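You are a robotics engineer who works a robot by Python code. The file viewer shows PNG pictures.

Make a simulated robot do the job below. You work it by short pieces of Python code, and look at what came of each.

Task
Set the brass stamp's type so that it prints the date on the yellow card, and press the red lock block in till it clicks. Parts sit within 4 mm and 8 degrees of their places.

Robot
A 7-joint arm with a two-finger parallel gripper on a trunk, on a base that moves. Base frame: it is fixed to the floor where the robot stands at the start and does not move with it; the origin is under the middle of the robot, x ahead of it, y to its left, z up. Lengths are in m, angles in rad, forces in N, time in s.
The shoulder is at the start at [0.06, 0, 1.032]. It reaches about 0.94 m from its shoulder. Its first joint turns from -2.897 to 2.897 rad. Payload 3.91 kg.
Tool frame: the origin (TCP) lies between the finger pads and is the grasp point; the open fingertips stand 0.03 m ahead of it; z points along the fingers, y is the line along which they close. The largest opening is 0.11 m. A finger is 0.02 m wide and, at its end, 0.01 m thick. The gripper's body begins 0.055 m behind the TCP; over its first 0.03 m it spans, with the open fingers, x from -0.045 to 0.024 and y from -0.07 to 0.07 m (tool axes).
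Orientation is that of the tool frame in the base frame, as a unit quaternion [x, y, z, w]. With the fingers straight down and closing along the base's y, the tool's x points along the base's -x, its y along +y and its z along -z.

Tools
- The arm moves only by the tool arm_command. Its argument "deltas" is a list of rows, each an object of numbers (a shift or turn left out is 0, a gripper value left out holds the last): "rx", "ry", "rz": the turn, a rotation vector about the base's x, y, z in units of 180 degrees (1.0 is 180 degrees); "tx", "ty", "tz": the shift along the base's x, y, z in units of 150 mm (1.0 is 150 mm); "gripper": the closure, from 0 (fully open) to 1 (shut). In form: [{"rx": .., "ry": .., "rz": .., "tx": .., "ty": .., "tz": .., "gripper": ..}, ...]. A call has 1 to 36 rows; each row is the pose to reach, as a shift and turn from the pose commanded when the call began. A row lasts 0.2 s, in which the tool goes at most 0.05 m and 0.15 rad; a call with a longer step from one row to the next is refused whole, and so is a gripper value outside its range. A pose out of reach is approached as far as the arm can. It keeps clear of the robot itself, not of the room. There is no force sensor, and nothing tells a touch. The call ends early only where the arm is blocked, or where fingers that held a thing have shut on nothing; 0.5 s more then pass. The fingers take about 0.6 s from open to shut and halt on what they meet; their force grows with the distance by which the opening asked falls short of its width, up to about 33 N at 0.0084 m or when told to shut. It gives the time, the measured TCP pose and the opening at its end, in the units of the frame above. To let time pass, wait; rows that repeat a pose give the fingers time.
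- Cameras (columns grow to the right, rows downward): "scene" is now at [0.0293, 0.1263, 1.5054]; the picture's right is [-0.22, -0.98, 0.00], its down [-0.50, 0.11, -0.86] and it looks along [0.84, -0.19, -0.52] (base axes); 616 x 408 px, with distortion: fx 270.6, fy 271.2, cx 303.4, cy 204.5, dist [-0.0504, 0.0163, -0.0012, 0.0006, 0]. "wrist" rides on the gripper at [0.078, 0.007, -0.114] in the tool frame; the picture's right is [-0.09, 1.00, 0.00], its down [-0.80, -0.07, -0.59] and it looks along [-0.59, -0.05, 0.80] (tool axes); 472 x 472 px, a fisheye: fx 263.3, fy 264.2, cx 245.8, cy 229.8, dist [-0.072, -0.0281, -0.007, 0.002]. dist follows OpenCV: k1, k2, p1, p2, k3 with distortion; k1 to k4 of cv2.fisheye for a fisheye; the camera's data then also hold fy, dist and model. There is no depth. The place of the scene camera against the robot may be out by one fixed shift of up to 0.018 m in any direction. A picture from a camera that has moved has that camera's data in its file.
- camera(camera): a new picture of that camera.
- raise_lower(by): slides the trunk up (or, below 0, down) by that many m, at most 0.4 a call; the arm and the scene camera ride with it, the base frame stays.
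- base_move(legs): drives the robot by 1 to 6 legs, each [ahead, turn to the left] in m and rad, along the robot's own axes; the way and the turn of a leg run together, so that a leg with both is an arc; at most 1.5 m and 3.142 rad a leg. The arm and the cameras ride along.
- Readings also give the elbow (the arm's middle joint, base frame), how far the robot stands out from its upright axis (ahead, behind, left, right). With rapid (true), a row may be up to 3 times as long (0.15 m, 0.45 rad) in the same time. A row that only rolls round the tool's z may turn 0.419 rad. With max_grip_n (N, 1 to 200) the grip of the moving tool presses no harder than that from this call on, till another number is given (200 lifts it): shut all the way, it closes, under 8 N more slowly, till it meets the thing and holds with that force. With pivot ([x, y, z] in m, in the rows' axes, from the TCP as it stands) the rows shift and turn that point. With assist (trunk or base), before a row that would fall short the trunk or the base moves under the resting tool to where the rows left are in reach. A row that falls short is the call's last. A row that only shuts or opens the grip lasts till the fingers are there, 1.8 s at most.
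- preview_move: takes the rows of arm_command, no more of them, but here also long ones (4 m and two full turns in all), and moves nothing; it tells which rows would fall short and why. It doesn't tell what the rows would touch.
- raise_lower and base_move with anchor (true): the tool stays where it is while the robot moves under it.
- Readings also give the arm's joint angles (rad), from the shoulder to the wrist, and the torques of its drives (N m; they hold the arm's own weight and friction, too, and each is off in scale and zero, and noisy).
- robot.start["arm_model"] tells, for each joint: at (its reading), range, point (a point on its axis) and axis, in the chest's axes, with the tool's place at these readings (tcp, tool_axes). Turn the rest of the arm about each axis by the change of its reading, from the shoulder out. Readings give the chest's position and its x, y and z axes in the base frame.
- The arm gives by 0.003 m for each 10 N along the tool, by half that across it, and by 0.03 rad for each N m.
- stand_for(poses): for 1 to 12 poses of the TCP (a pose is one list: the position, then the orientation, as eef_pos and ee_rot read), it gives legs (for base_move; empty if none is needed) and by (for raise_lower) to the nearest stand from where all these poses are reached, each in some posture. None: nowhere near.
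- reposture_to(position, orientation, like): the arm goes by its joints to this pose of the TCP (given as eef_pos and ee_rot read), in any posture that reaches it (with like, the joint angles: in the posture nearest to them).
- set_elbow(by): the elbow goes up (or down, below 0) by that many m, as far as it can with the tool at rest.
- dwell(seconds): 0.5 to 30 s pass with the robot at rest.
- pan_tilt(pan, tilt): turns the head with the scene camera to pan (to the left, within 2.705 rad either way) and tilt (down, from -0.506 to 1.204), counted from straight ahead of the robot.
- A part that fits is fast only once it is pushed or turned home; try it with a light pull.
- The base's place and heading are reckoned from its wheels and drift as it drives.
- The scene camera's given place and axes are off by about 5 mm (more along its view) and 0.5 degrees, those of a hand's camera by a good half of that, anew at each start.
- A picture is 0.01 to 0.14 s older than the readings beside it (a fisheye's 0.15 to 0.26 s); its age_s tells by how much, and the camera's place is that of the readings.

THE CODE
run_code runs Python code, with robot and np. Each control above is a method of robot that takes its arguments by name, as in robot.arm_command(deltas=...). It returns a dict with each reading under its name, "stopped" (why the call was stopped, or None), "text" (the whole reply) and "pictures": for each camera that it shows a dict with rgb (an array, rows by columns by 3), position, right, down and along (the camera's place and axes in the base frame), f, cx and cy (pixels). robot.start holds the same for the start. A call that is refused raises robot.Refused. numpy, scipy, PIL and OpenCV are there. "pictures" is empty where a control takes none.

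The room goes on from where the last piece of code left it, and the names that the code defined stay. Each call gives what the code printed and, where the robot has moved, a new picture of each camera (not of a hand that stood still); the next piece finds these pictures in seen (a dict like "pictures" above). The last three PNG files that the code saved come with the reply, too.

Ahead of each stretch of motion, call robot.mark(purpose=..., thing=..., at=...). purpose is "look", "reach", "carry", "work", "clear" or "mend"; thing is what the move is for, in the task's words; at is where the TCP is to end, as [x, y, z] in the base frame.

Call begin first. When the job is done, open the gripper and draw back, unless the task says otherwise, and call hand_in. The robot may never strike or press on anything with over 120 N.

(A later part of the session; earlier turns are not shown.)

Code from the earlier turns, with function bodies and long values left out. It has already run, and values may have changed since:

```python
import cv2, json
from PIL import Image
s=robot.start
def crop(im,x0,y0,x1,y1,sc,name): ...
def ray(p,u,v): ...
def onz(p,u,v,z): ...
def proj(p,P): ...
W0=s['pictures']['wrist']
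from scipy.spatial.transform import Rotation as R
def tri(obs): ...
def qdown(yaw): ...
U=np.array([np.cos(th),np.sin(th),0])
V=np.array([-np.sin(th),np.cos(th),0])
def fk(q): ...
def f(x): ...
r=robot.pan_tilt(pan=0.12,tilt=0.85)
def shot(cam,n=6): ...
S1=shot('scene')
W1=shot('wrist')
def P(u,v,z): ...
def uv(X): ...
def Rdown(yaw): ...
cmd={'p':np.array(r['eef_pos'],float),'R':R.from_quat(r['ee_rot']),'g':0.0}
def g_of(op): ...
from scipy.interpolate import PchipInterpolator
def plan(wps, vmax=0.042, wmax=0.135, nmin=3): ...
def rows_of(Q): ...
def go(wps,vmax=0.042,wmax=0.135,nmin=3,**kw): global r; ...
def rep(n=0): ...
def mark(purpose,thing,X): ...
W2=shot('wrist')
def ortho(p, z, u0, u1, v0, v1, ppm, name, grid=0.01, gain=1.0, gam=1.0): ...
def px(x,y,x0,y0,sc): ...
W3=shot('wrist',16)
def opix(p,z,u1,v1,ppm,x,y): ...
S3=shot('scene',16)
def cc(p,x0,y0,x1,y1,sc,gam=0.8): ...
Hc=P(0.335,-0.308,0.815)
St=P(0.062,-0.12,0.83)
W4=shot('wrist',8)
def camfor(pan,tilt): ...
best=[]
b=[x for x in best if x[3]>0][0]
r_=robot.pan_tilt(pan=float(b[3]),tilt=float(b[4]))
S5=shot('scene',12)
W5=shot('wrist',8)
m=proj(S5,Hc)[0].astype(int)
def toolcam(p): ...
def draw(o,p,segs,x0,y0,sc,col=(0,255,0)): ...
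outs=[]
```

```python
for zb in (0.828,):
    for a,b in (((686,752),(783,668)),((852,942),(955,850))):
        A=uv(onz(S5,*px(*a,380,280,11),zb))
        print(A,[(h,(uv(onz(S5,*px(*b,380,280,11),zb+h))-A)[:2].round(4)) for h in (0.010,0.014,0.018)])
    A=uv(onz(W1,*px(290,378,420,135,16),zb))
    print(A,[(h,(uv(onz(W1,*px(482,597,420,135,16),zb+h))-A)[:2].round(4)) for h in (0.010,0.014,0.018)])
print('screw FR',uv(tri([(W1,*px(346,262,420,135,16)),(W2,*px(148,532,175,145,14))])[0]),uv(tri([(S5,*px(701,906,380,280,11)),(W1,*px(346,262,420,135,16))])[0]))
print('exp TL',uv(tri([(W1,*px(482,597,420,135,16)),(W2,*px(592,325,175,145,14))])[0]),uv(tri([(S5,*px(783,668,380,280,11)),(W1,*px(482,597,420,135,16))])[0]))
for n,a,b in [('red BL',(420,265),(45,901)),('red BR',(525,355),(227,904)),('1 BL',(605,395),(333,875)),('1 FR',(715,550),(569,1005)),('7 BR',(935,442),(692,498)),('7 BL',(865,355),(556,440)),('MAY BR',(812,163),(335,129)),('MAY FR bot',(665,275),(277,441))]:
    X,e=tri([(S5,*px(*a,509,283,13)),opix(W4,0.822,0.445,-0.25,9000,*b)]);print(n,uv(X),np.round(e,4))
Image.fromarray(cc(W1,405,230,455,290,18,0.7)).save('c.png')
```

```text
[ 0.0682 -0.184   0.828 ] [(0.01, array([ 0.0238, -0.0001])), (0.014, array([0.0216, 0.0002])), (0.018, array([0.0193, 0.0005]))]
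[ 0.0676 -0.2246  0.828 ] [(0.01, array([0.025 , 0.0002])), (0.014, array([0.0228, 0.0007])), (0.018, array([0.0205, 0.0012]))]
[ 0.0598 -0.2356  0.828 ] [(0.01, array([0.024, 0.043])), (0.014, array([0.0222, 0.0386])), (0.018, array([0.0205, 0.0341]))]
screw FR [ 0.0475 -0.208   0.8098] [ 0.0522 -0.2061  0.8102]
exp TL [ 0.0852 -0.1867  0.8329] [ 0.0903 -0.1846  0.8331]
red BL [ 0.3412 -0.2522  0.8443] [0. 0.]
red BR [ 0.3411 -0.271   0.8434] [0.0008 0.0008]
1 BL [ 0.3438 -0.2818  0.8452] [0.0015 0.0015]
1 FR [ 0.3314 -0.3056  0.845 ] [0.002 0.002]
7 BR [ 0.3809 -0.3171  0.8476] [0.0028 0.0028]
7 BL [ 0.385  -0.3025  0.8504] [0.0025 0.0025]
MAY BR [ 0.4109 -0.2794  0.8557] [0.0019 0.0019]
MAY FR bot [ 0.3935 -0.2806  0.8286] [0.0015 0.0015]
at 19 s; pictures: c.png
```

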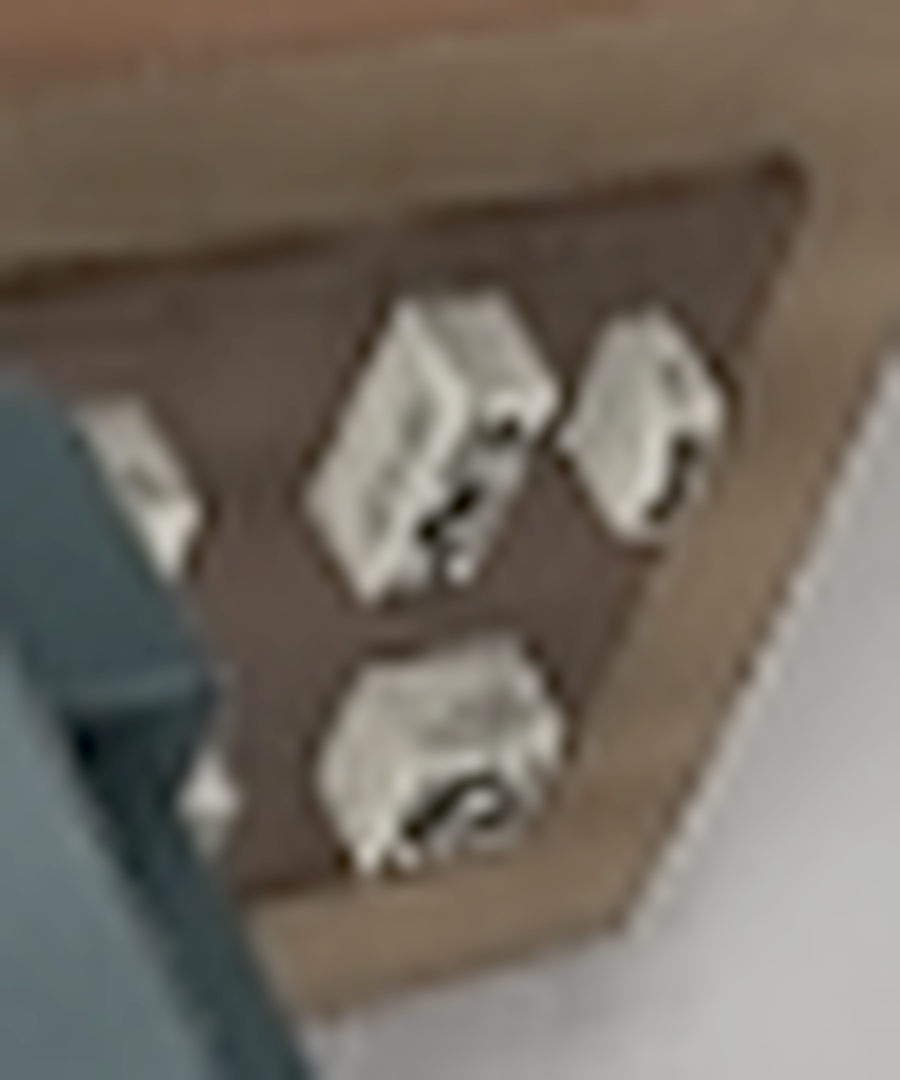

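```python
from scipy.optimize import least_squares
views={'W1':W1,'W2':W2,'W4':W4,'S1':S1,'S5':S5}
stale={'W2'}
OB={}
def ob(n,vn,xy,sig=0.5): OB.setdefault(n,{})[vn]=(np.array(xy,float),sig)
def oo(n,vn,z,u1,v1,ppm,x,y,sig=0.5): ob(n,vn,opix(views[vn],z,u1,v1,ppm,x,y)[1:],sig)
for n,xy in {'sFR':(346,262),'sFL':(772,357),'eBL':(482,597)}.items(): ob(n,'W1',px(*xy,420,135,16),0.7)
for n,xy in {'mFL':(560,392),'mFRb':(403,293),'mBRb':(305,490),'mFLb':(500,293)}.items(): ob(n,'W1',px(*xy,405,230,18),0.7)
for n,xy in {'sFR':(148,532),'sBR':(867,459),'eBL':(592,325),'eFL':(226,376)}.items(): ob(n,'W2',px(*xy,175,145,14))
for n,xy in {'sFL':(68,247),'sBL':(353,190),'bFL':(82,118),'bBL':(297,72)}.items(): ob(n,'W2',px(*xy,150,10,5))
for n,xy in {'sFR':(701,906),'sFL':(222,358),'eBL':(783,668),'bFL':(167,225),'bBL':(290,140)}.items(): ob(n,'S5',px(*xy,380,280,11))
for n,xy in {'sFL':(228,318),'sFR':(738,375),'eBL':(672,187)}.items(): ob(n,'S1',px(*xy,240,255,10))
for n,xy in {'rBL':(757,420),'rBR':(836,420),'rFR':(831,518),'yBR':(893,63),'yFRb':(815,283),'mBL':(318,324),'mBR':(416,343),'mFLb':(281,574),'mFRb':(368,585),'1BR':(946,375),'1FR':(987,460),'7BR':(1043,232),'7BL':(985,208)}.items(): oo(n,'W2',0.822,0.45,-0.07,4000,*xy,0.7)
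for n,a,b in [('rBL',(420,265),(45,901)),('rBR',(525,355),(227,904)),('1BL',(605,395),(333,875)),('1FR',(715,550),(569,1005)),('7BR',(935,442),(692,498)),('7BL',(865,355),(556,440)),('yBR',(812,163),(335,129)),('yFRb',(665,275),(277,441))]:
    ob(n,'S5',px(*a,509,283,13),0.7);oo(n,'W4',0.822,0.445,-0.25,9000,*b)
oo('1BR','W4',0.822,0.445,-0.25,9000,464,809)
o=ortho(W4,0.822,0.305,0.44,-0.245,-0.125,9000,'a.png',gam=0.7)
Image.fromarray(cc(S5,475,235,545,305,15)).save('b.png')
```

```text
at 19 s; pictures: a.png, b.png
```

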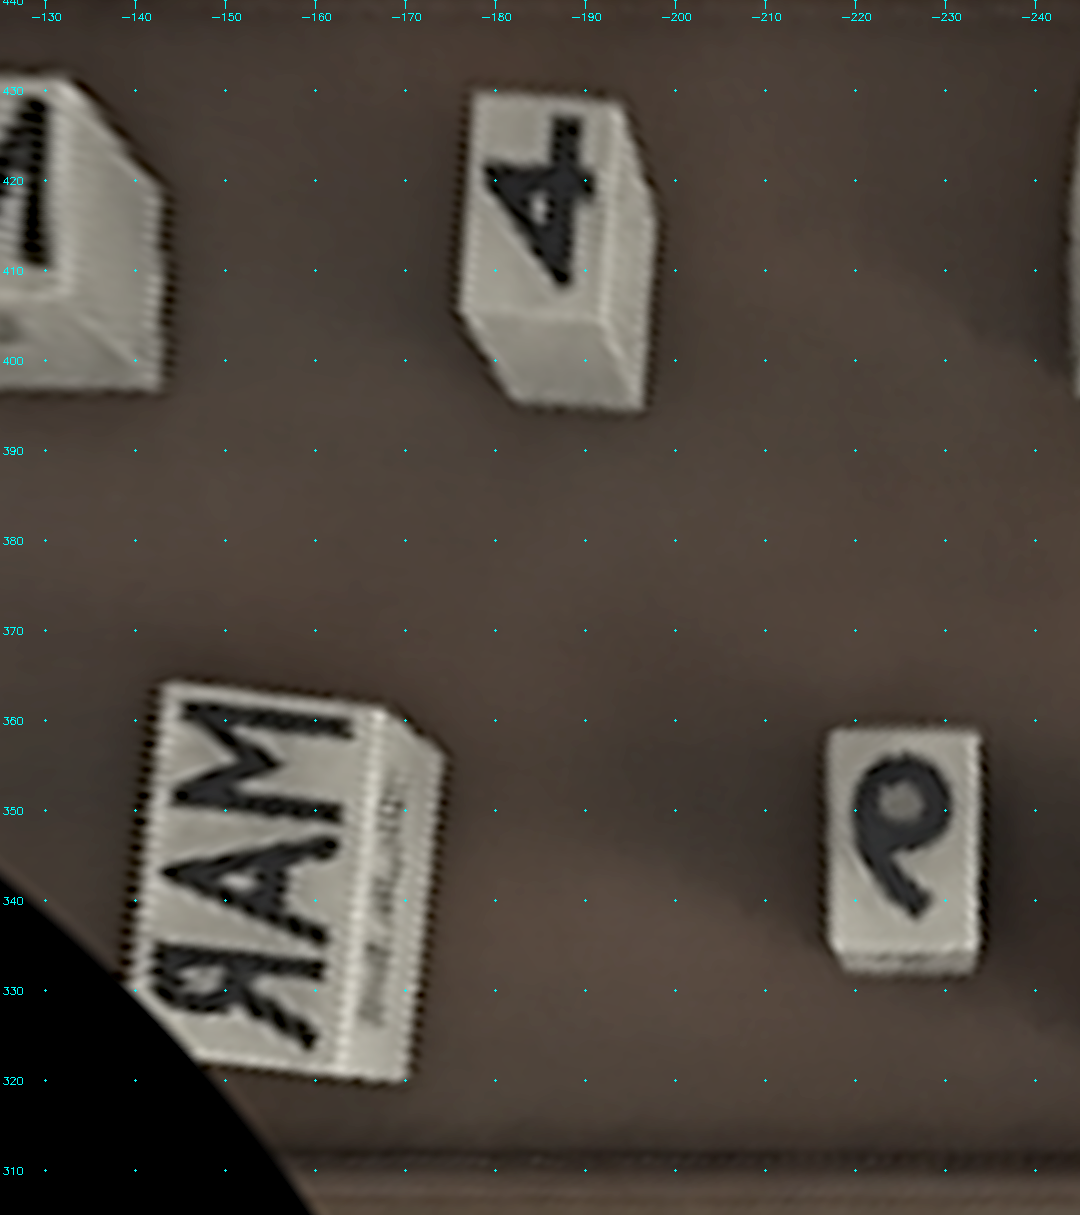

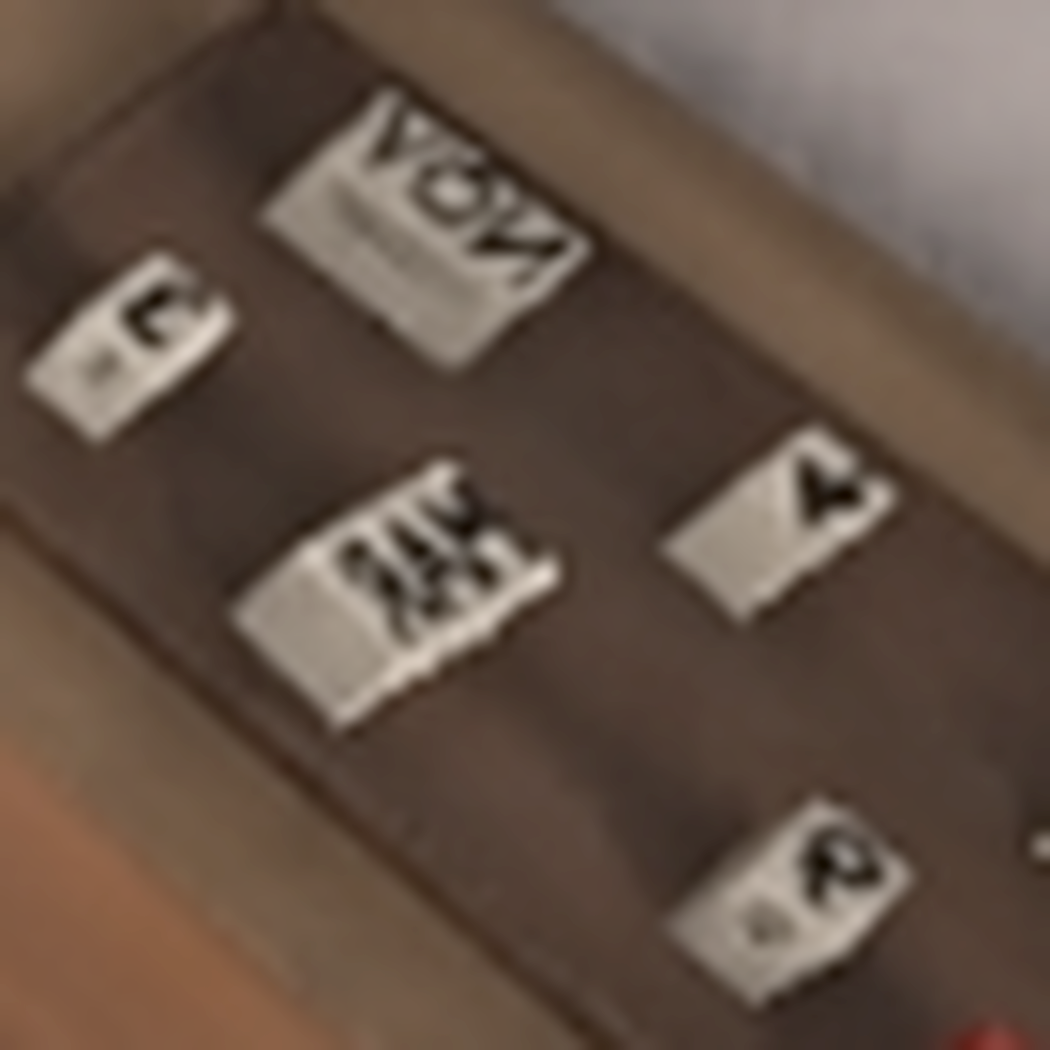

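```python
for n,xy in {'mBL':(161,681),'mBR':(383,708),'mBRb':(447,752),'mFRb':(409,1083),'9BL':(828,730),'9BR':(980,731),'4BL':(474,91),'4BR':(623,101),'4FRb':(645,411),'4FLb':(513,404)}.items(): oo(n,'W4',0.822,0.44,-0.125,9000,*xy)
for n,xy in {'mBL':(448,455),'mBR':(565,572),'mFLb':(228,612),'mFRb':(338,732),'9BL':(818,798),'9BR':(917,873),'4BL':(815,422),'4BR':(903,492),'4FRb':(742,624),'4FLb':(658,547)}.items(): ob(n,'S5',px(*xy,475,235,15),0.7)
for n,xy in {'9BL':(607,353),'9BR':(678,350),'4FLb':(420,283),'4FRb':(474,288)}.items(): oo(n,'W2',0.822,0.45,-0.07,4000,*xy,0.7)
def adj(p,dt,dr,dw=(0,0,0),drw=(0,0,0)):
    M=np.stack([p['right'],p['down'],p['along']],1);M2=R.from_rotvec(drw).as_matrix()@M@R.from_rotvec(dr).as_matrix()
    q=dict(p);q.update(position=p['position']+M@np.array(dt)+np.array(dw),right=M2[:,0],down=M2[:,1],along=M2[:,2]);return q
TIPS=[(0.1101,1,-1,(170,157)),(0.1101,-1,-1,(210,303)),(0.1101,1,1,(1225,77)),(0.1101,-1,1,(1210,226)),(0.0703,1,-1,(341,796-660)),(0.0703,-1,-1,(378,947-660)),(0.0703,1,1,(1042,742-660)),(0.0703,-1,1,(1033,897-660))]
cal=np.zeros(15)
def BA(verbose=True):
    global cal,PT,VA
    names=[n for n in OB if len(OB[n])>1];vns=list(views)
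    X0=np.array([tri([(views[v],*OB[n][v][0]) for v in OB[n]])[0] for n in names])
    def cams(x):
        out={}
        for i,v in enumerate(vns):
            e=x[17+6*i:23+6*i]
            out[v]=adj(views[v],x[0:3],x[3:6],e[:3],e[3:]) if v[0]=='W' else adj(views[v],x[6:9],x[9:12],x[12:15]+e[:3],e[3:])
        return out
    def res(x):
        cs=cams(x);X=x[17+6*len(vns):].reshape(-1,3);o=[x[0:3]/0.0025,x[3:6]/0.005,x[6:9]/0.006,x[9:12]/0.009,x[12:15]/0.009,[x[15]/0.001,x[16]/0.001]]
        for i,v in enumerate(vns):
            e=x[17+6*i:23+6*i];o+=[e[:3]/(0.004 if v in stale else 0.0004),e[3:]/(0.015 if v in stale else 0.0012)]
            ids=[k for k,n in enumerate(names) if v in OB[n]]
            if ids: o.append(((proj(cs[v],X[ids])-np.array([OB[names[k]][v][0] for k in ids]))/np.array([OB[names[k]][v][1] for k in ids])[:,None]).ravel())
        tc=adj(toolcam(W0),x[0:3],x[3:6])
        o.append((proj(tc,[[sx*(0.01+x[15]),sy*(op/2+x[16]),0.0297] for op,sx,sy,_ in TIPS])-np.array([px(*t[3],130,165,6) for t in TIPS])).ravel()/1.2)
        return np.concatenate(o)
    sol=least_squares(res,np.r_[np.zeros(17+6*len(vns)),X0.ravel()],loss='soft_l1',x_scale=0.001)
    x=sol.x;cal=x[:15];VA=cams(x);PT=dict(zip(names,x[17+6*len(vns):].reshape(-1,3)))
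    sd=np.sqrt(np.diag(np.linalg.inv(sol.jac.T@sol.jac)))
    print('rms',np.sqrt(np.mean(sol.fun**2)).round(2),'cal',(x[:17]*1000).round(1),'sd',(sd[:6]*1000).round(1))
    for i,v in enumerate(vns): print(v,(x[17+6*i:23+6*i]*1000).round(1))
    if verbose:
        for n,sg in zip(names,sd[17+6*len(vns):].reshape(-1,3)): print(n,uv(PT[n]),(sg[2]*1000).round(1))
BA()
def cw(p): return adj(p,cal[:3],cal[3:6])
def cs_(p): return adj(p,cal[6:9],cal[9:12],cal[12:15])
```

```text
rms 0.26 cal [ -0.3  -1.4   0.   -1.7   0.6   0.2   1.1   2.2   3.    0.3   0.   -6.1
  -4.7  -3.8 -13.6  -0.7   0.6] sd [0.6 0.7 1.9 3.8 2.8 3.2]
W1 [ 0.   0.   0.   0.2 -0.1 -0.1]
W2 [ 1.3  2.2  1.1 -3.6  2.6  3. ]
W4 [-0. -0. -0. -0.  0. -0.]
S1 [ 0.  -0.  -0.  -0.1  0.  -0. ]
S5 [-0.   0.  -0.   0.1  0.   0.1]
sFR [ 0.0477 -0.207   0.8089] 2.8
sFL [ 0.0465 -0.078   0.8089] 3.2
eBL [ 0.0853 -0.1856  0.8311] 2.8
mFRb [ 0.3198 -0.1646  0.8041] 2.3
mBRb [ 0.3604 -0.1684  0.8015] 4.6
mFLb [ 0.3226 -0.1408  0.8046] 3.4
bFL [ 0.0537 -0.0513  0.817 ] 3.7
bBL [ 0.0913 -0.0515  0.8172] 3.9
rBL [ 0.3436 -0.2539  0.8255] 2.7
rBR [ 0.3434 -0.2737  0.8254] 2.8
yBR [ 0.4258 -0.2846  0.8285] 3.5
yFRb [ 0.4027 -0.2847  0.8045] 3.4
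mBL [ 0.3619 -0.1454  0.8284] 2.4
mBR [ 0.3591 -0.1692  0.8278] 2.4
1BR [ 0.3533 -0.2989  0.8271] 3.4
1FR [ 0.3322 -0.3098  0.8276] 3.0
7BR [ 0.3864 -0.3226  0.8283] 3.4
7BL [ 0.3927 -0.3083  0.828 ] 3.4
1BL [ 0.3463 -0.2848  0.8268] 3.7
9BL [ 0.3571 -0.2167  0.8267] 2.6
9BR [ 0.3566 -0.2331  0.8281] 2.6
4BL [ 0.4259 -0.1786  0.827 ] 4.1
4BR [ 0.4242 -0.1948  0.8281] 4.4
4FRb [ 0.4012 -0.1931  0.8037] 2.7
4FLb [ 0.4014 -0.1774  0.805 ] 2.7
at 19 s; pictures: none, as the robot has not moved
```

```python
def plan(wps,vmax=0.042,wmax=0.135,nmin=3):
    K=np.array([np.r_[cmd['p'],cmd['yaw'],cmd['g']]]+[np.r_[w[0],w[1],w[2]] for w in wps])
    cost=lambda D:np.maximum(np.linalg.norm(D[:,:3],axis=1)/vmax,np.abs(D[:,3])/wmax)
    t=np.r_[0,np.cumsum(np.maximum(cost(np.diff(K,axis=0)),1e-3))]
    Q=PchipInterpolator(t,K)(np.linspace(0,t[-1],1000))
    L=np.r_[0,np.cumsum(cost(np.diff(Q,axis=0))+1e-9)]
    n=nmin;tail=[0.004,0.2,0.55,0.85]
    while True:
        w=np.array([min(1,(i+1)*0.33,tail[n-1-i] if n-1-i<len(tail) else 1) for i in range(n)])
        if w.sum()>=L[-1]:break
        n+=1
    sL=np.cumsum(w)/w.sum()*L[-1]
    return np.stack([np.interp(sL,L,Q[:,j]) for j in range(5)],1)
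def tx(yaw): return Rdown(yaw).apply([1,0,0])
def ty(yaw): return Rdown(yaw).apply([0,1,0])
def boxpts(u,v,a,w,zt,d=0.024,h=0.024):
    A=np.cos(a)*U+np.sin(a)*V;B=-np.sin(a)*U+np.cos(a)*V;c=P(u,v,zt)
    T=np.array([c+sa*d/2*A+sb*w/2*B for sa,sb in ((1,1),(1,-1),(-1,-1),(-1,1))])
    return np.vstack([T,T-[0,0,h]])
FACES=[(0,1,2,3),(4,5,6,7),(0,1,5,4),(1,2,6,5),(2,3,7,6),(3,0,4,7)]
def edges(p,X):
    c=X.mean(0);cnt={}
    for f in FACES:
        fc=X[list(f)].mean(0)
        if (fc-c)@(p['position']-fc)>0:
            for i in range(4):
                e=tuple(sorted((f[i],f[(i+1)%4])));cnt[e]=cnt.get(e,0)+1
    return cnt
def boxsegs(p,X): return [(X[a],X[b]) for a,b in edges(p,X)]
def show(p,segs,name='a.png',sc=10,pad=25,gam=0.6):
    m=proj(p,np.array(segs).reshape(-1,3));x0,y0=np.maximum(m.min(0)-pad,0).astype(int);x1,y1=(m.max(0)+pad).astype(int)
    sc=min(sc,int(1300/max(x1-x0,y1-y0)))
    o=draw(cc(p,x0,y0,x1,y1,sc,gam),p,segs,x0,y0,sc);Image.fromarray(o).save(name);print(name,'crop',x0,y0,sc)
y1=np.radians(-63)
G1=P(0.3395,-0.2975,0.847)-0.0025*tx(y1)
mark('reach','type piece 1',G1)
go([(G1+[0,0,0.015],y1,g_of(0.035))])
W6=shot('wrist',8)
show(cw(W6),boxsegs(W6,boxpts(0.3395,-0.2975,np.radians(27),0.016,0.8265)),pad=45)
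ortho(cw(W6),0.8265,0.31,0.435,-0.365,-0.24,9000,'b.png',gam=0.7)
```

```text
rows 4 stopped None t 19.6 uvz [ 0.3413 -0.3011  0.8622] err mm [ 0.7 -1.4  0.2] rot err deg [-0.16 -0.02  0.2 ] open 0.0346
  q [0.293, 0.766, 0.602, 1.74, -0.571, 0.817, 1.674] tq [0.18, -20.52, 3.56, -5.44, -0.04, -0.05, 0.09] chest [0.2785, -0.3799, 1.0314]
a.png crop 181 115 10
at 20 s; pictures: scene, wrist, a.png, b.png
```

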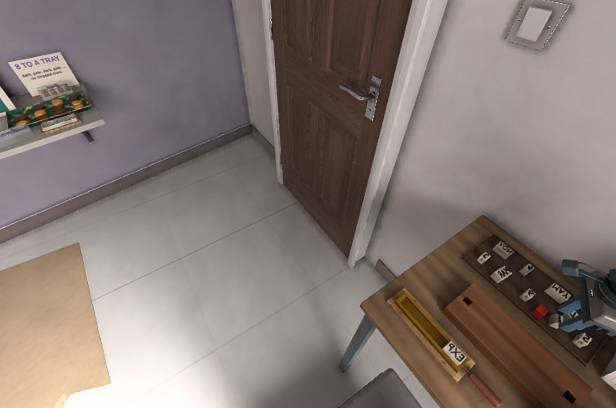

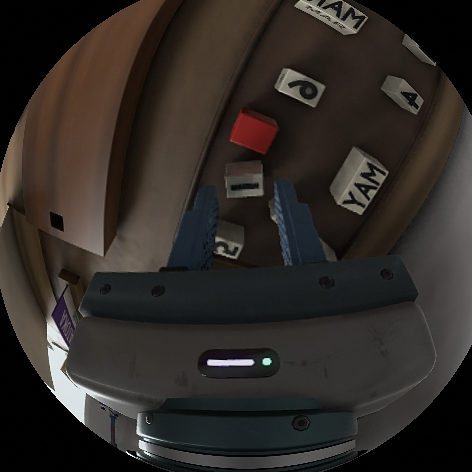

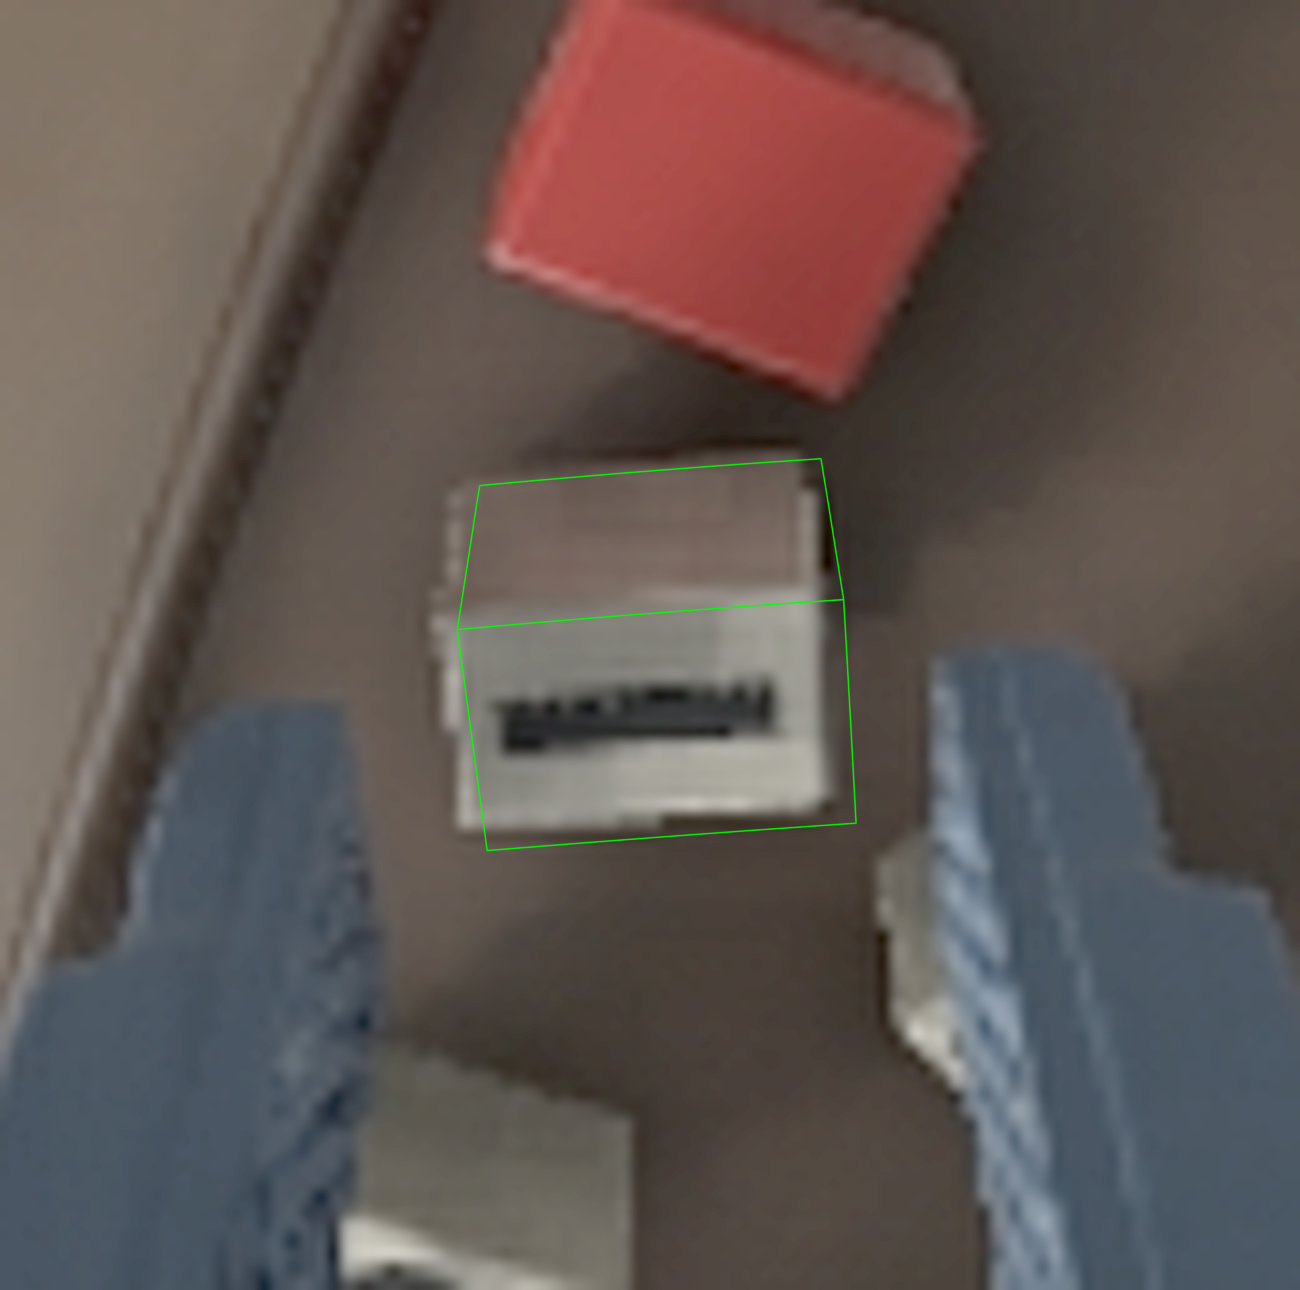

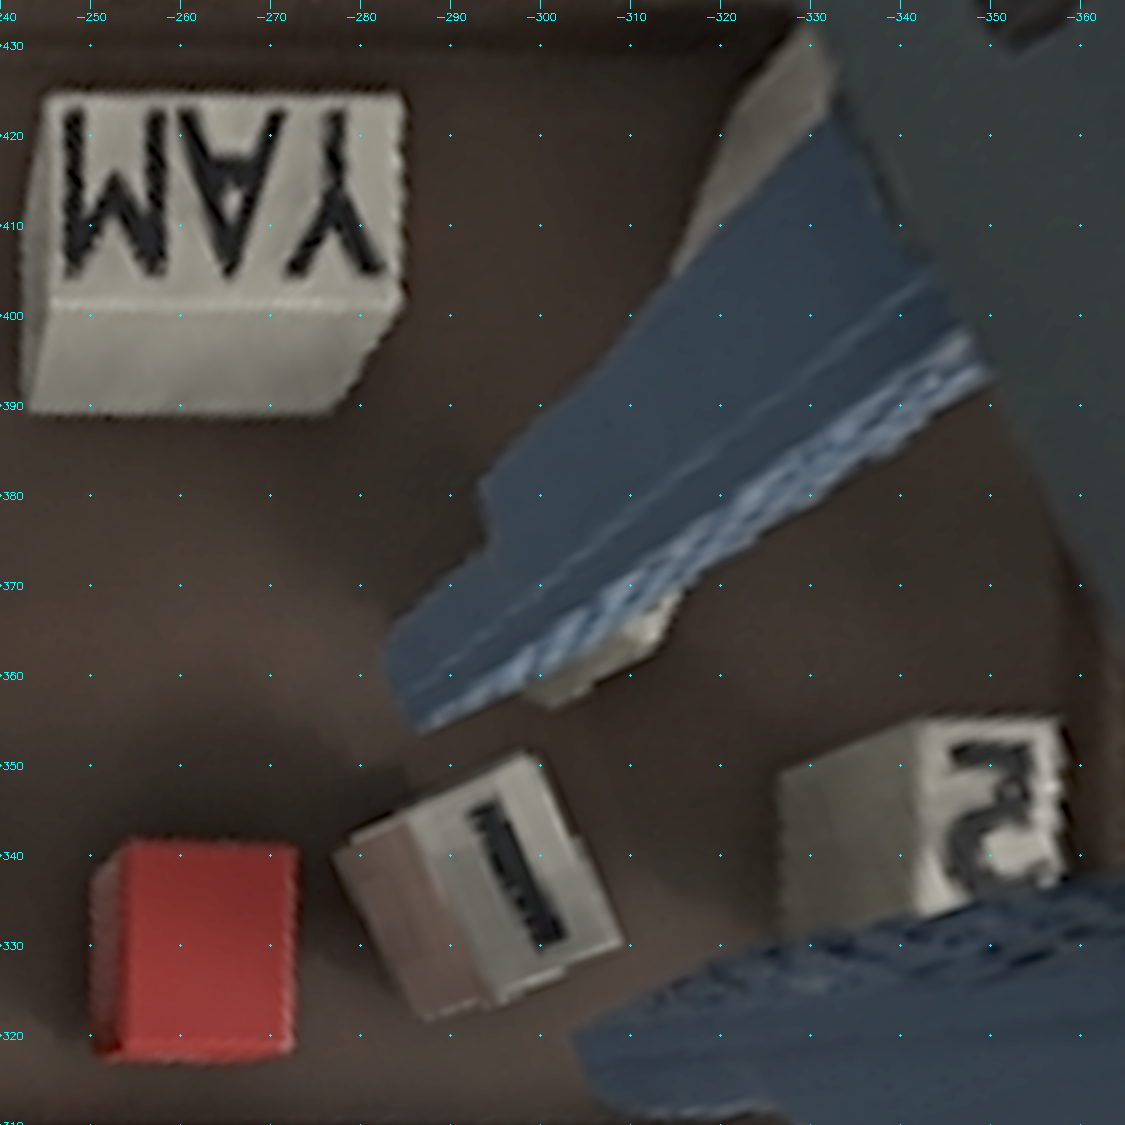

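```python
TC=toolcam(W0);MT=np.stack([TC['right'],TC['down'],TC['along']],1)
def tcp_of(p):
    M=np.stack([p['right'],p['down'],p['along']],1);Rt=R.from_matrix(M@MT.T)
    return p['position']-Rt.apply(TC['position']),Rt
def pr(p):
    a,Rt=tcp_of(p);x=Rt.apply([1,0,0]);z=Rt.apply([0,0,1])
    print(uv(a),'yaw',np.degrees(np.arctan2(-x@V,-x@U)).round(2),'lean u,v',np.degrees([z@U,z@V]).round(2),p['age_s'])
for p in (W1,W2,W3,W4,W5,W6): pr(p)
print(uv(cmd['p']),r_['t'],r['t'])
ps=[robot.camera(camera='wrist')['pictures']['wrist'] for i in range(8)]
g0=cv2.cvtColor(W6['rgb'],cv2.COLOR_RGB2GRAY).astype(np.float32)[50:178,210:338]
for p in ps:
    pr(p);print('   ',cv2.phaseCorrelate(g0,cv2.cvtColor(p['rgb'],cv2.COLOR_RGB2GRAY).astype(np.float32)[50:178,210:338]))
print(cv2.phaseCorrelate(*[cv2.cvtColor(p['rgb'],cv2.COLOR_RGB2GRAY).astype(np.float32)[50:178,210:338] for p in (W4,W5)]))
```

```text
[-0.0067 -0.6229  1.1057] yaw -0.16 lean u,v [ 0.03 -0.01] 0.224
[ 0.1096 -0.1799  0.9247] yaw -90.05 lean u,v [-0.24 -0.02] 0.242
[ 0.346  -0.3021  0.9012] yaw -59.99 lean u,v [-0.08  0.06] 0.234
[ 0.3457 -0.3016  0.9019] yaw -60.1 lean u,v [ 0.02 -0.03] 0.214
[ 0.3457 -0.3016  0.9018] yaw -60.11 lean u,v [ 0.01 -0.03] 0.24
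[ 0.34   -0.3003  0.8615] yaw -62.84 lean u,v [-0.02 -0.09] 0.219
[ 0.3406 -0.2997  0.862 ] 18.6 19.6
[ 0.34   -0.3003  0.8615] yaw -62.84 lean u,v [-0.02 -0.09] 0.219
    ((-0.010253236603659843, -0.007658259799669054), 0.9864163408055902)
[ 0.34   -0.3003  0.8615] yaw -62.84 lean u,v [-0.02 -0.09] 0.219
    ((-0.017553175836610535, 0.005052234063221306), 0.9910848210565746)
[ 0.34   -0.3003  0.8615] yaw -62.84 lean u,v [-0.02 -0.09] 0.219
    ((-0.013251057601053162, 0.02181405384573054), 0.9842164837755263)
[ 0.34   -0.3003  0.8615] yaw -62.84 lean u,v [-0.02 -0.09] 0.219
    ((0.02485360731456865, 0.0016371378377399992), 0.9851640244014561)
[ 0.34   -0.3003  0.8615] yaw -62.84 lean u,v [-0.02 -0.09] 0.219
    ((-0.00017452931331263244, -0.02412889232573434), 0.9803325263783336)
[ 0.34   -0.3003  0.8615] yaw -62.84 lean u,v [-0.02 -0.09] 0.219
    ((0.012700220165264398, -0.012605154568859689), 0.9874146904330701)
[ 0.34   -0.3003  0.8615] yaw -62.84 lean u,v [-0.02 -0.09] 0.219
    ((0.013009041391406129, 0.004659532531533728), 0.9908659351058304)
[ 0.34   -0.3003  0.8615] yaw -62.84 lean u,v [-0.02 -0.09] 0.219
    ((0.007947613865511016, 0.016926411767478555), 0.9910664730705321)
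((-0.04821224344522079, -0.008253819699632459), 0.987943947664462)
at 20 s; pictures: none, as the robot has not moved
```

```python
def atcmd(p,pos=None,Rt=None):
    pos=cmd['p'] if pos is None else pos;Rt=cmd['R'] if Rt is None else Rt
    q=dict(p);q.update(position=pos+Rt.apply(TC['position']),right=Rt.apply(TC['right']),down=Rt.apply(TC['down']),along=Rt.apply(TC['along']),raw=p);return q
def fkuv(rr):
    a=fk(rr['joint angles'])[0];return uv(np.array(rr['chest position'])+np.array(rr['chest axes']).T@a)
print(fkuv(r_),fkuv(r))
W6c=atcmd(W6);W4c=atcmd(W4,P(0.345,-0.302,0.90),Rdown(np.radians(-60)))
def grip(g,n=1,**kw):
    global r
    r=robot.arm_command(deltas=[dict(gripper=float(g))]*n,**kw);cmd['g']=g;rep(n)
y1=np.radians(-63.6)
G1=P(0.3383,-0.2970,0.846)-0.0025*tx(y1)
go([(G1,y1,g_of(0.035))],vmax=0.015)
grip(1.0,max_grip_n=18)
W7=shot('wrist',8);pr(W7);W7c=atcmd(W7)
show(cw(W7c),boxsegs(W7,boxpts(0.3383,-0.2970,np.radians(26.4),0.016,0.825)),pad=40)
```

```text
[ 0.3455 -0.3033  0.9011] [ 0.3401 -0.3013  0.8623]
rows 4 stopped None t 20.6 uvz [ 0.3389 -0.3002  0.8456] err mm [-0.5 -1.  -0.4] rot err deg [-0.07 -0.09  0.29] open 0.0346
  q [0.276, 0.789, 0.578, 1.747, -0.583, 0.782, 1.695] tq [-0.4, -20.28, 3.41, -5.53, -0.14, -0.07, 0.09] chest [0.2785, -0.3799, 1.0314]
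rows 1 stopped None t 21.6 uvz [ 0.3391 -0.3002  0.8455] err mm [-0.3 -1.  -0.5] rot err deg [-0.07 -0.09  0.29] open 0.0232
  q [0.276, 0.789, 0.576, 1.747, -0.583, 0.782, 1.695] tq [-0.36, -19.89, 3.52, -5.58, -0.08, -0.1, 0.11] chest [0.2786, -0.3799, 1.0314]
[ 0.3393 -0.2991  0.8465] yaw -63.37 lean u,v [-0.04 -0.07] 0.212
a.png crop 183 128 10
at 22 s; pictures: scene, wrist, a.png
```

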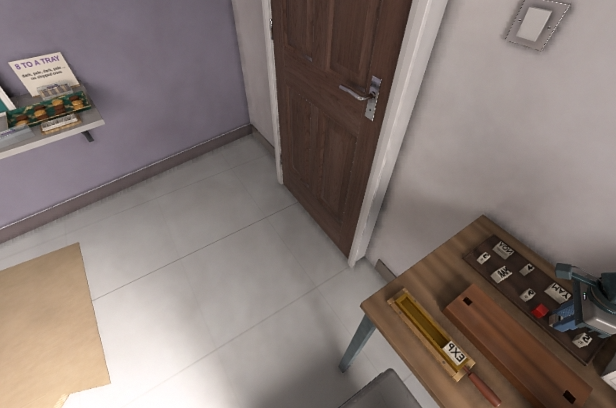

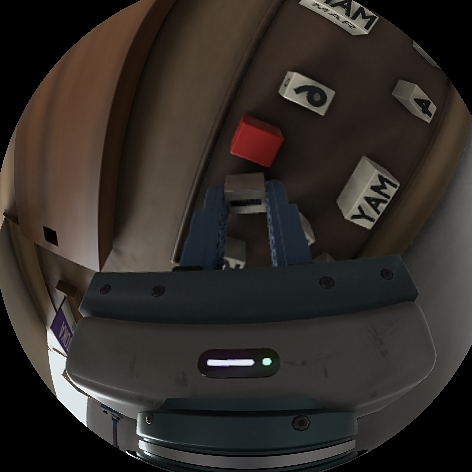

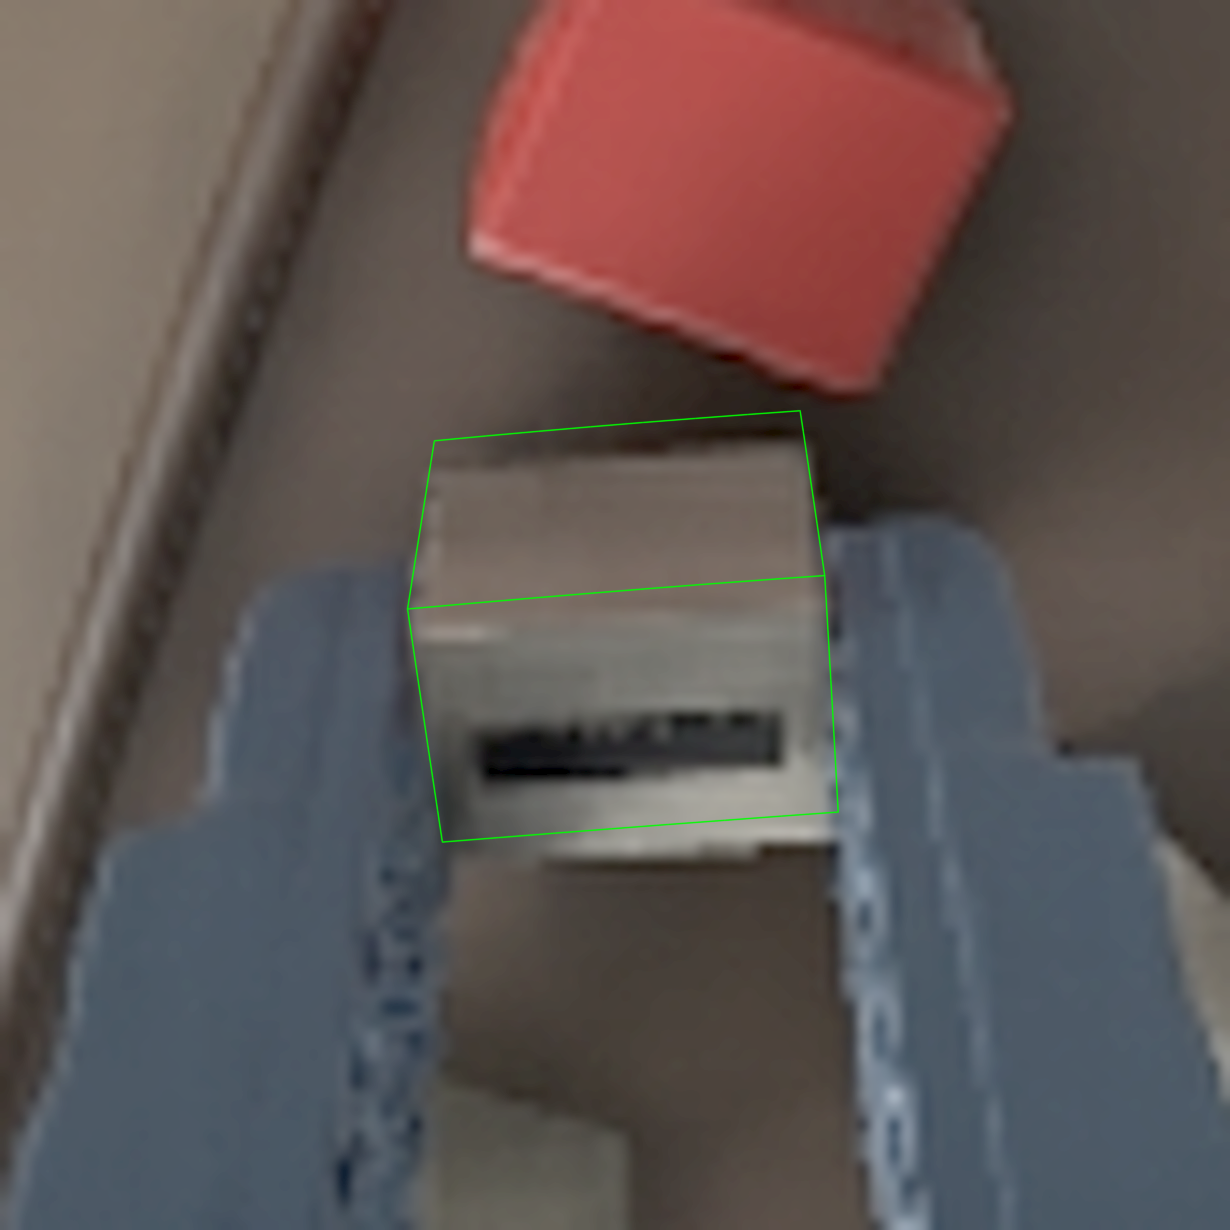

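```python
def patch(p,z,u,v,hu,hv,ppm=4000):
    return cv2.GaussianBlur(cv2.cvtColor(ortho(p,z,u-hu,u+hu,v-hv,v+hv,ppm,None,grid=0),cv2.COLOR_RGB2GRAY).astype(np.float32),(0,0),1.5)
def match(pa,pb,z,u,v,hu=0.011,hv=0.007,m=0.007,ppm=4000):
    # shift (du,dv) at which the patch of pa shows in pb
    A=patch(pa,z,u,v,hu,hv,ppm);B=patch(pb,z,u,v,hu+m,hv+m,ppm)
    c=cv2.matchTemplate(B,A,cv2.TM_CCOEFF_NORMED);y,x=np.unravel_index(c.argmax(),c.shape);best=c[y,x]
    if 0<y<c.shape[0]-1 and 0<x<c.shape[1]-1:
        y,x=y+0.5*(c[y-1,x]-c[y+1,x])/(c[y-1,x]-2*c[y,x]+c[y+1,x]),x+0.5*(c[y,x-1]-c[y,x+1])/(c[y,x-1]-2*c[y,x]+c[y,x+1])
    return np.array([m-y/ppm,m-x/ppm]),best
for z in (0.821,0.824,0.827,0.830):
    print(z,[(n,(match(cw(W4c),cw(W7c),z,u,v,hu,hv)[0]*1000).round(1).tolist()) for n,u,v,hu,hv in (('9',.345,-.225,.012,.009),('MAY',.414,-.265,.012,.02),('4',.414,-.186,.011,.007),('1',.339,-.2975,.011,.006))])
Image.fromarray(cc(W7,270,0,400,125,8)).save('a.png')
```

```text
0.821 [('9', [1.9, -0.3]), ('MAY', [2.7, -1.4]), ('4', [3.3, -0.2]), ('1', [1.0, -1.8])]
0.824 [('9', [1.6, -0.2]), ('MAY', [2.1, -1.1]), ('4', [2.7, -0.3]), ('1', [0.6, -1.4])]
0.827 [('9', [1.3, -0.2]), ('MAY', [1.3, -0.7]), ('4', [2.0, -0.5]), ('1', [0.8, -0.8])]
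0.83 [('9', [1.1, -0.1]), ('MAY', [0.6, -0.4]), ('4', [1.2, -0.6]), ('1', [0.6, -0.2])]
at 22 s; pictures: a.png
```

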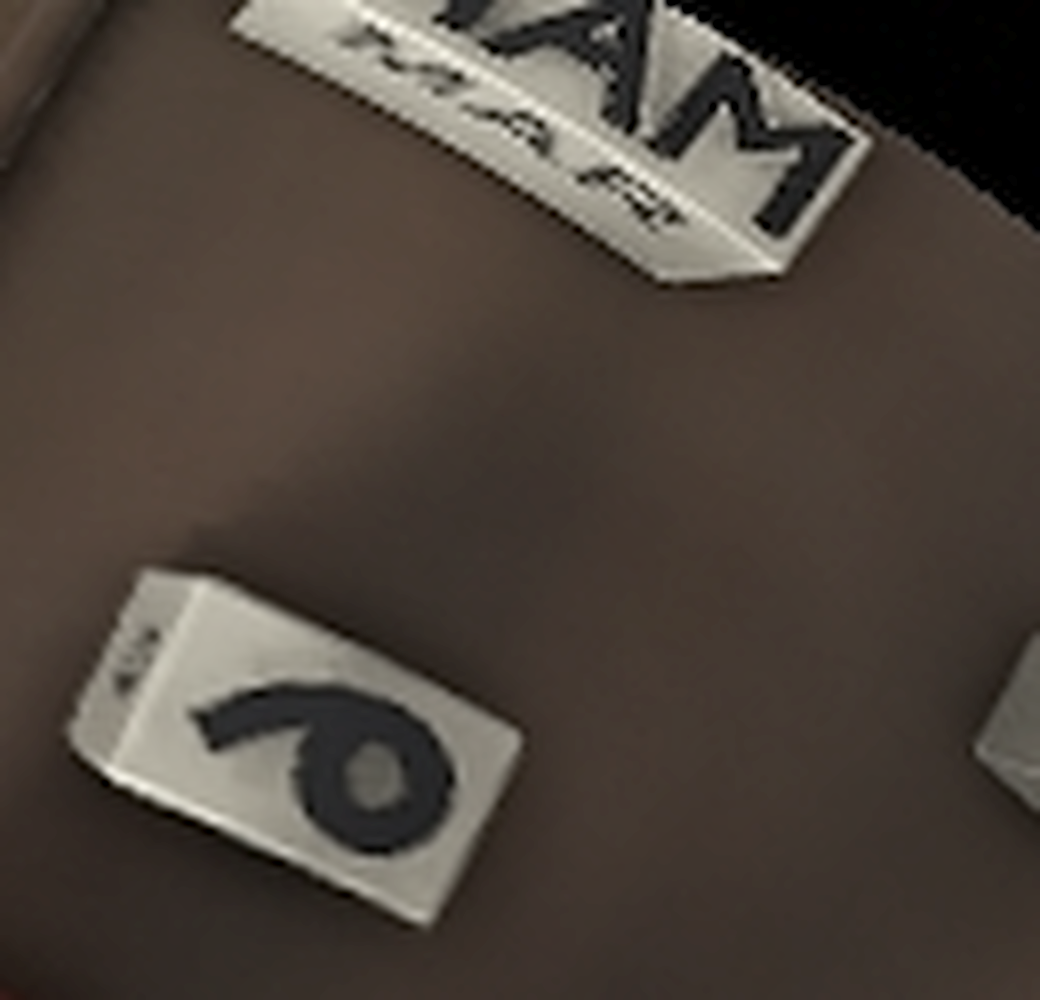

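```python
def look(n=8):
    global r
    r=robot.dwell(seconds=0.5);p=shot('wrist',n);pr(p);print('cmd',uv(cmd['p']),'fk',fkuv(r),'eef',uv(np.array(r['eef_pos'])),r['opening']);return atcmd(p)
YR=np.radians(90.4);YL=np.radians(-89.6)
H1=P(0.073,-0.172,0.876)
mark('carry','type piece 1',P(0.073,-0.176,0.853))
p0=cmd['p'].copy()
go([(p0+[0,0,0.04],y1,1),(P(0.29,-0.27,0.925),y1+0.45,1),(P(0.095,-0.172,0.915),YR-0.2,1),(H1,YR,1)])
W8=look();S8=shot('scene')
ortho(cw(W8),0.831,0.03,0.12,-0.25,-0.12,10000,'a.png',gam=0.7)
Image.fromarray(cc(W8,180,60,310,275,6,0.6)).save('b.png')
```

```text
rows 25 stopped None t 26.8 uvz [ 0.0718 -0.1719  0.8765] err mm [-1.2  0.1  0.5] rot err deg [ 0.07 -0.09 -0.  ] open 0.0232
  q [0.405, 0.717, 1.283, 2.428, -1.063, 0.808, 0.105] tq [-0.52, -12.4, 4.61, -3.57, -0.06, -0.02, 0.12] chest [0.2785, -0.3799, 1.0307]
[ 0.0713 -0.1713  0.877 ] yaw 90.27 lean u,v [ 0.14 -0.03] 0.219
cmd [ 0.073 -0.172  0.876] fk [ 0.0732 -0.1733  0.8765] eef [ 0.072  -0.172   0.8766] 0.0232
at 27 s; pictures: scene, wrist, a.png, b.png
```

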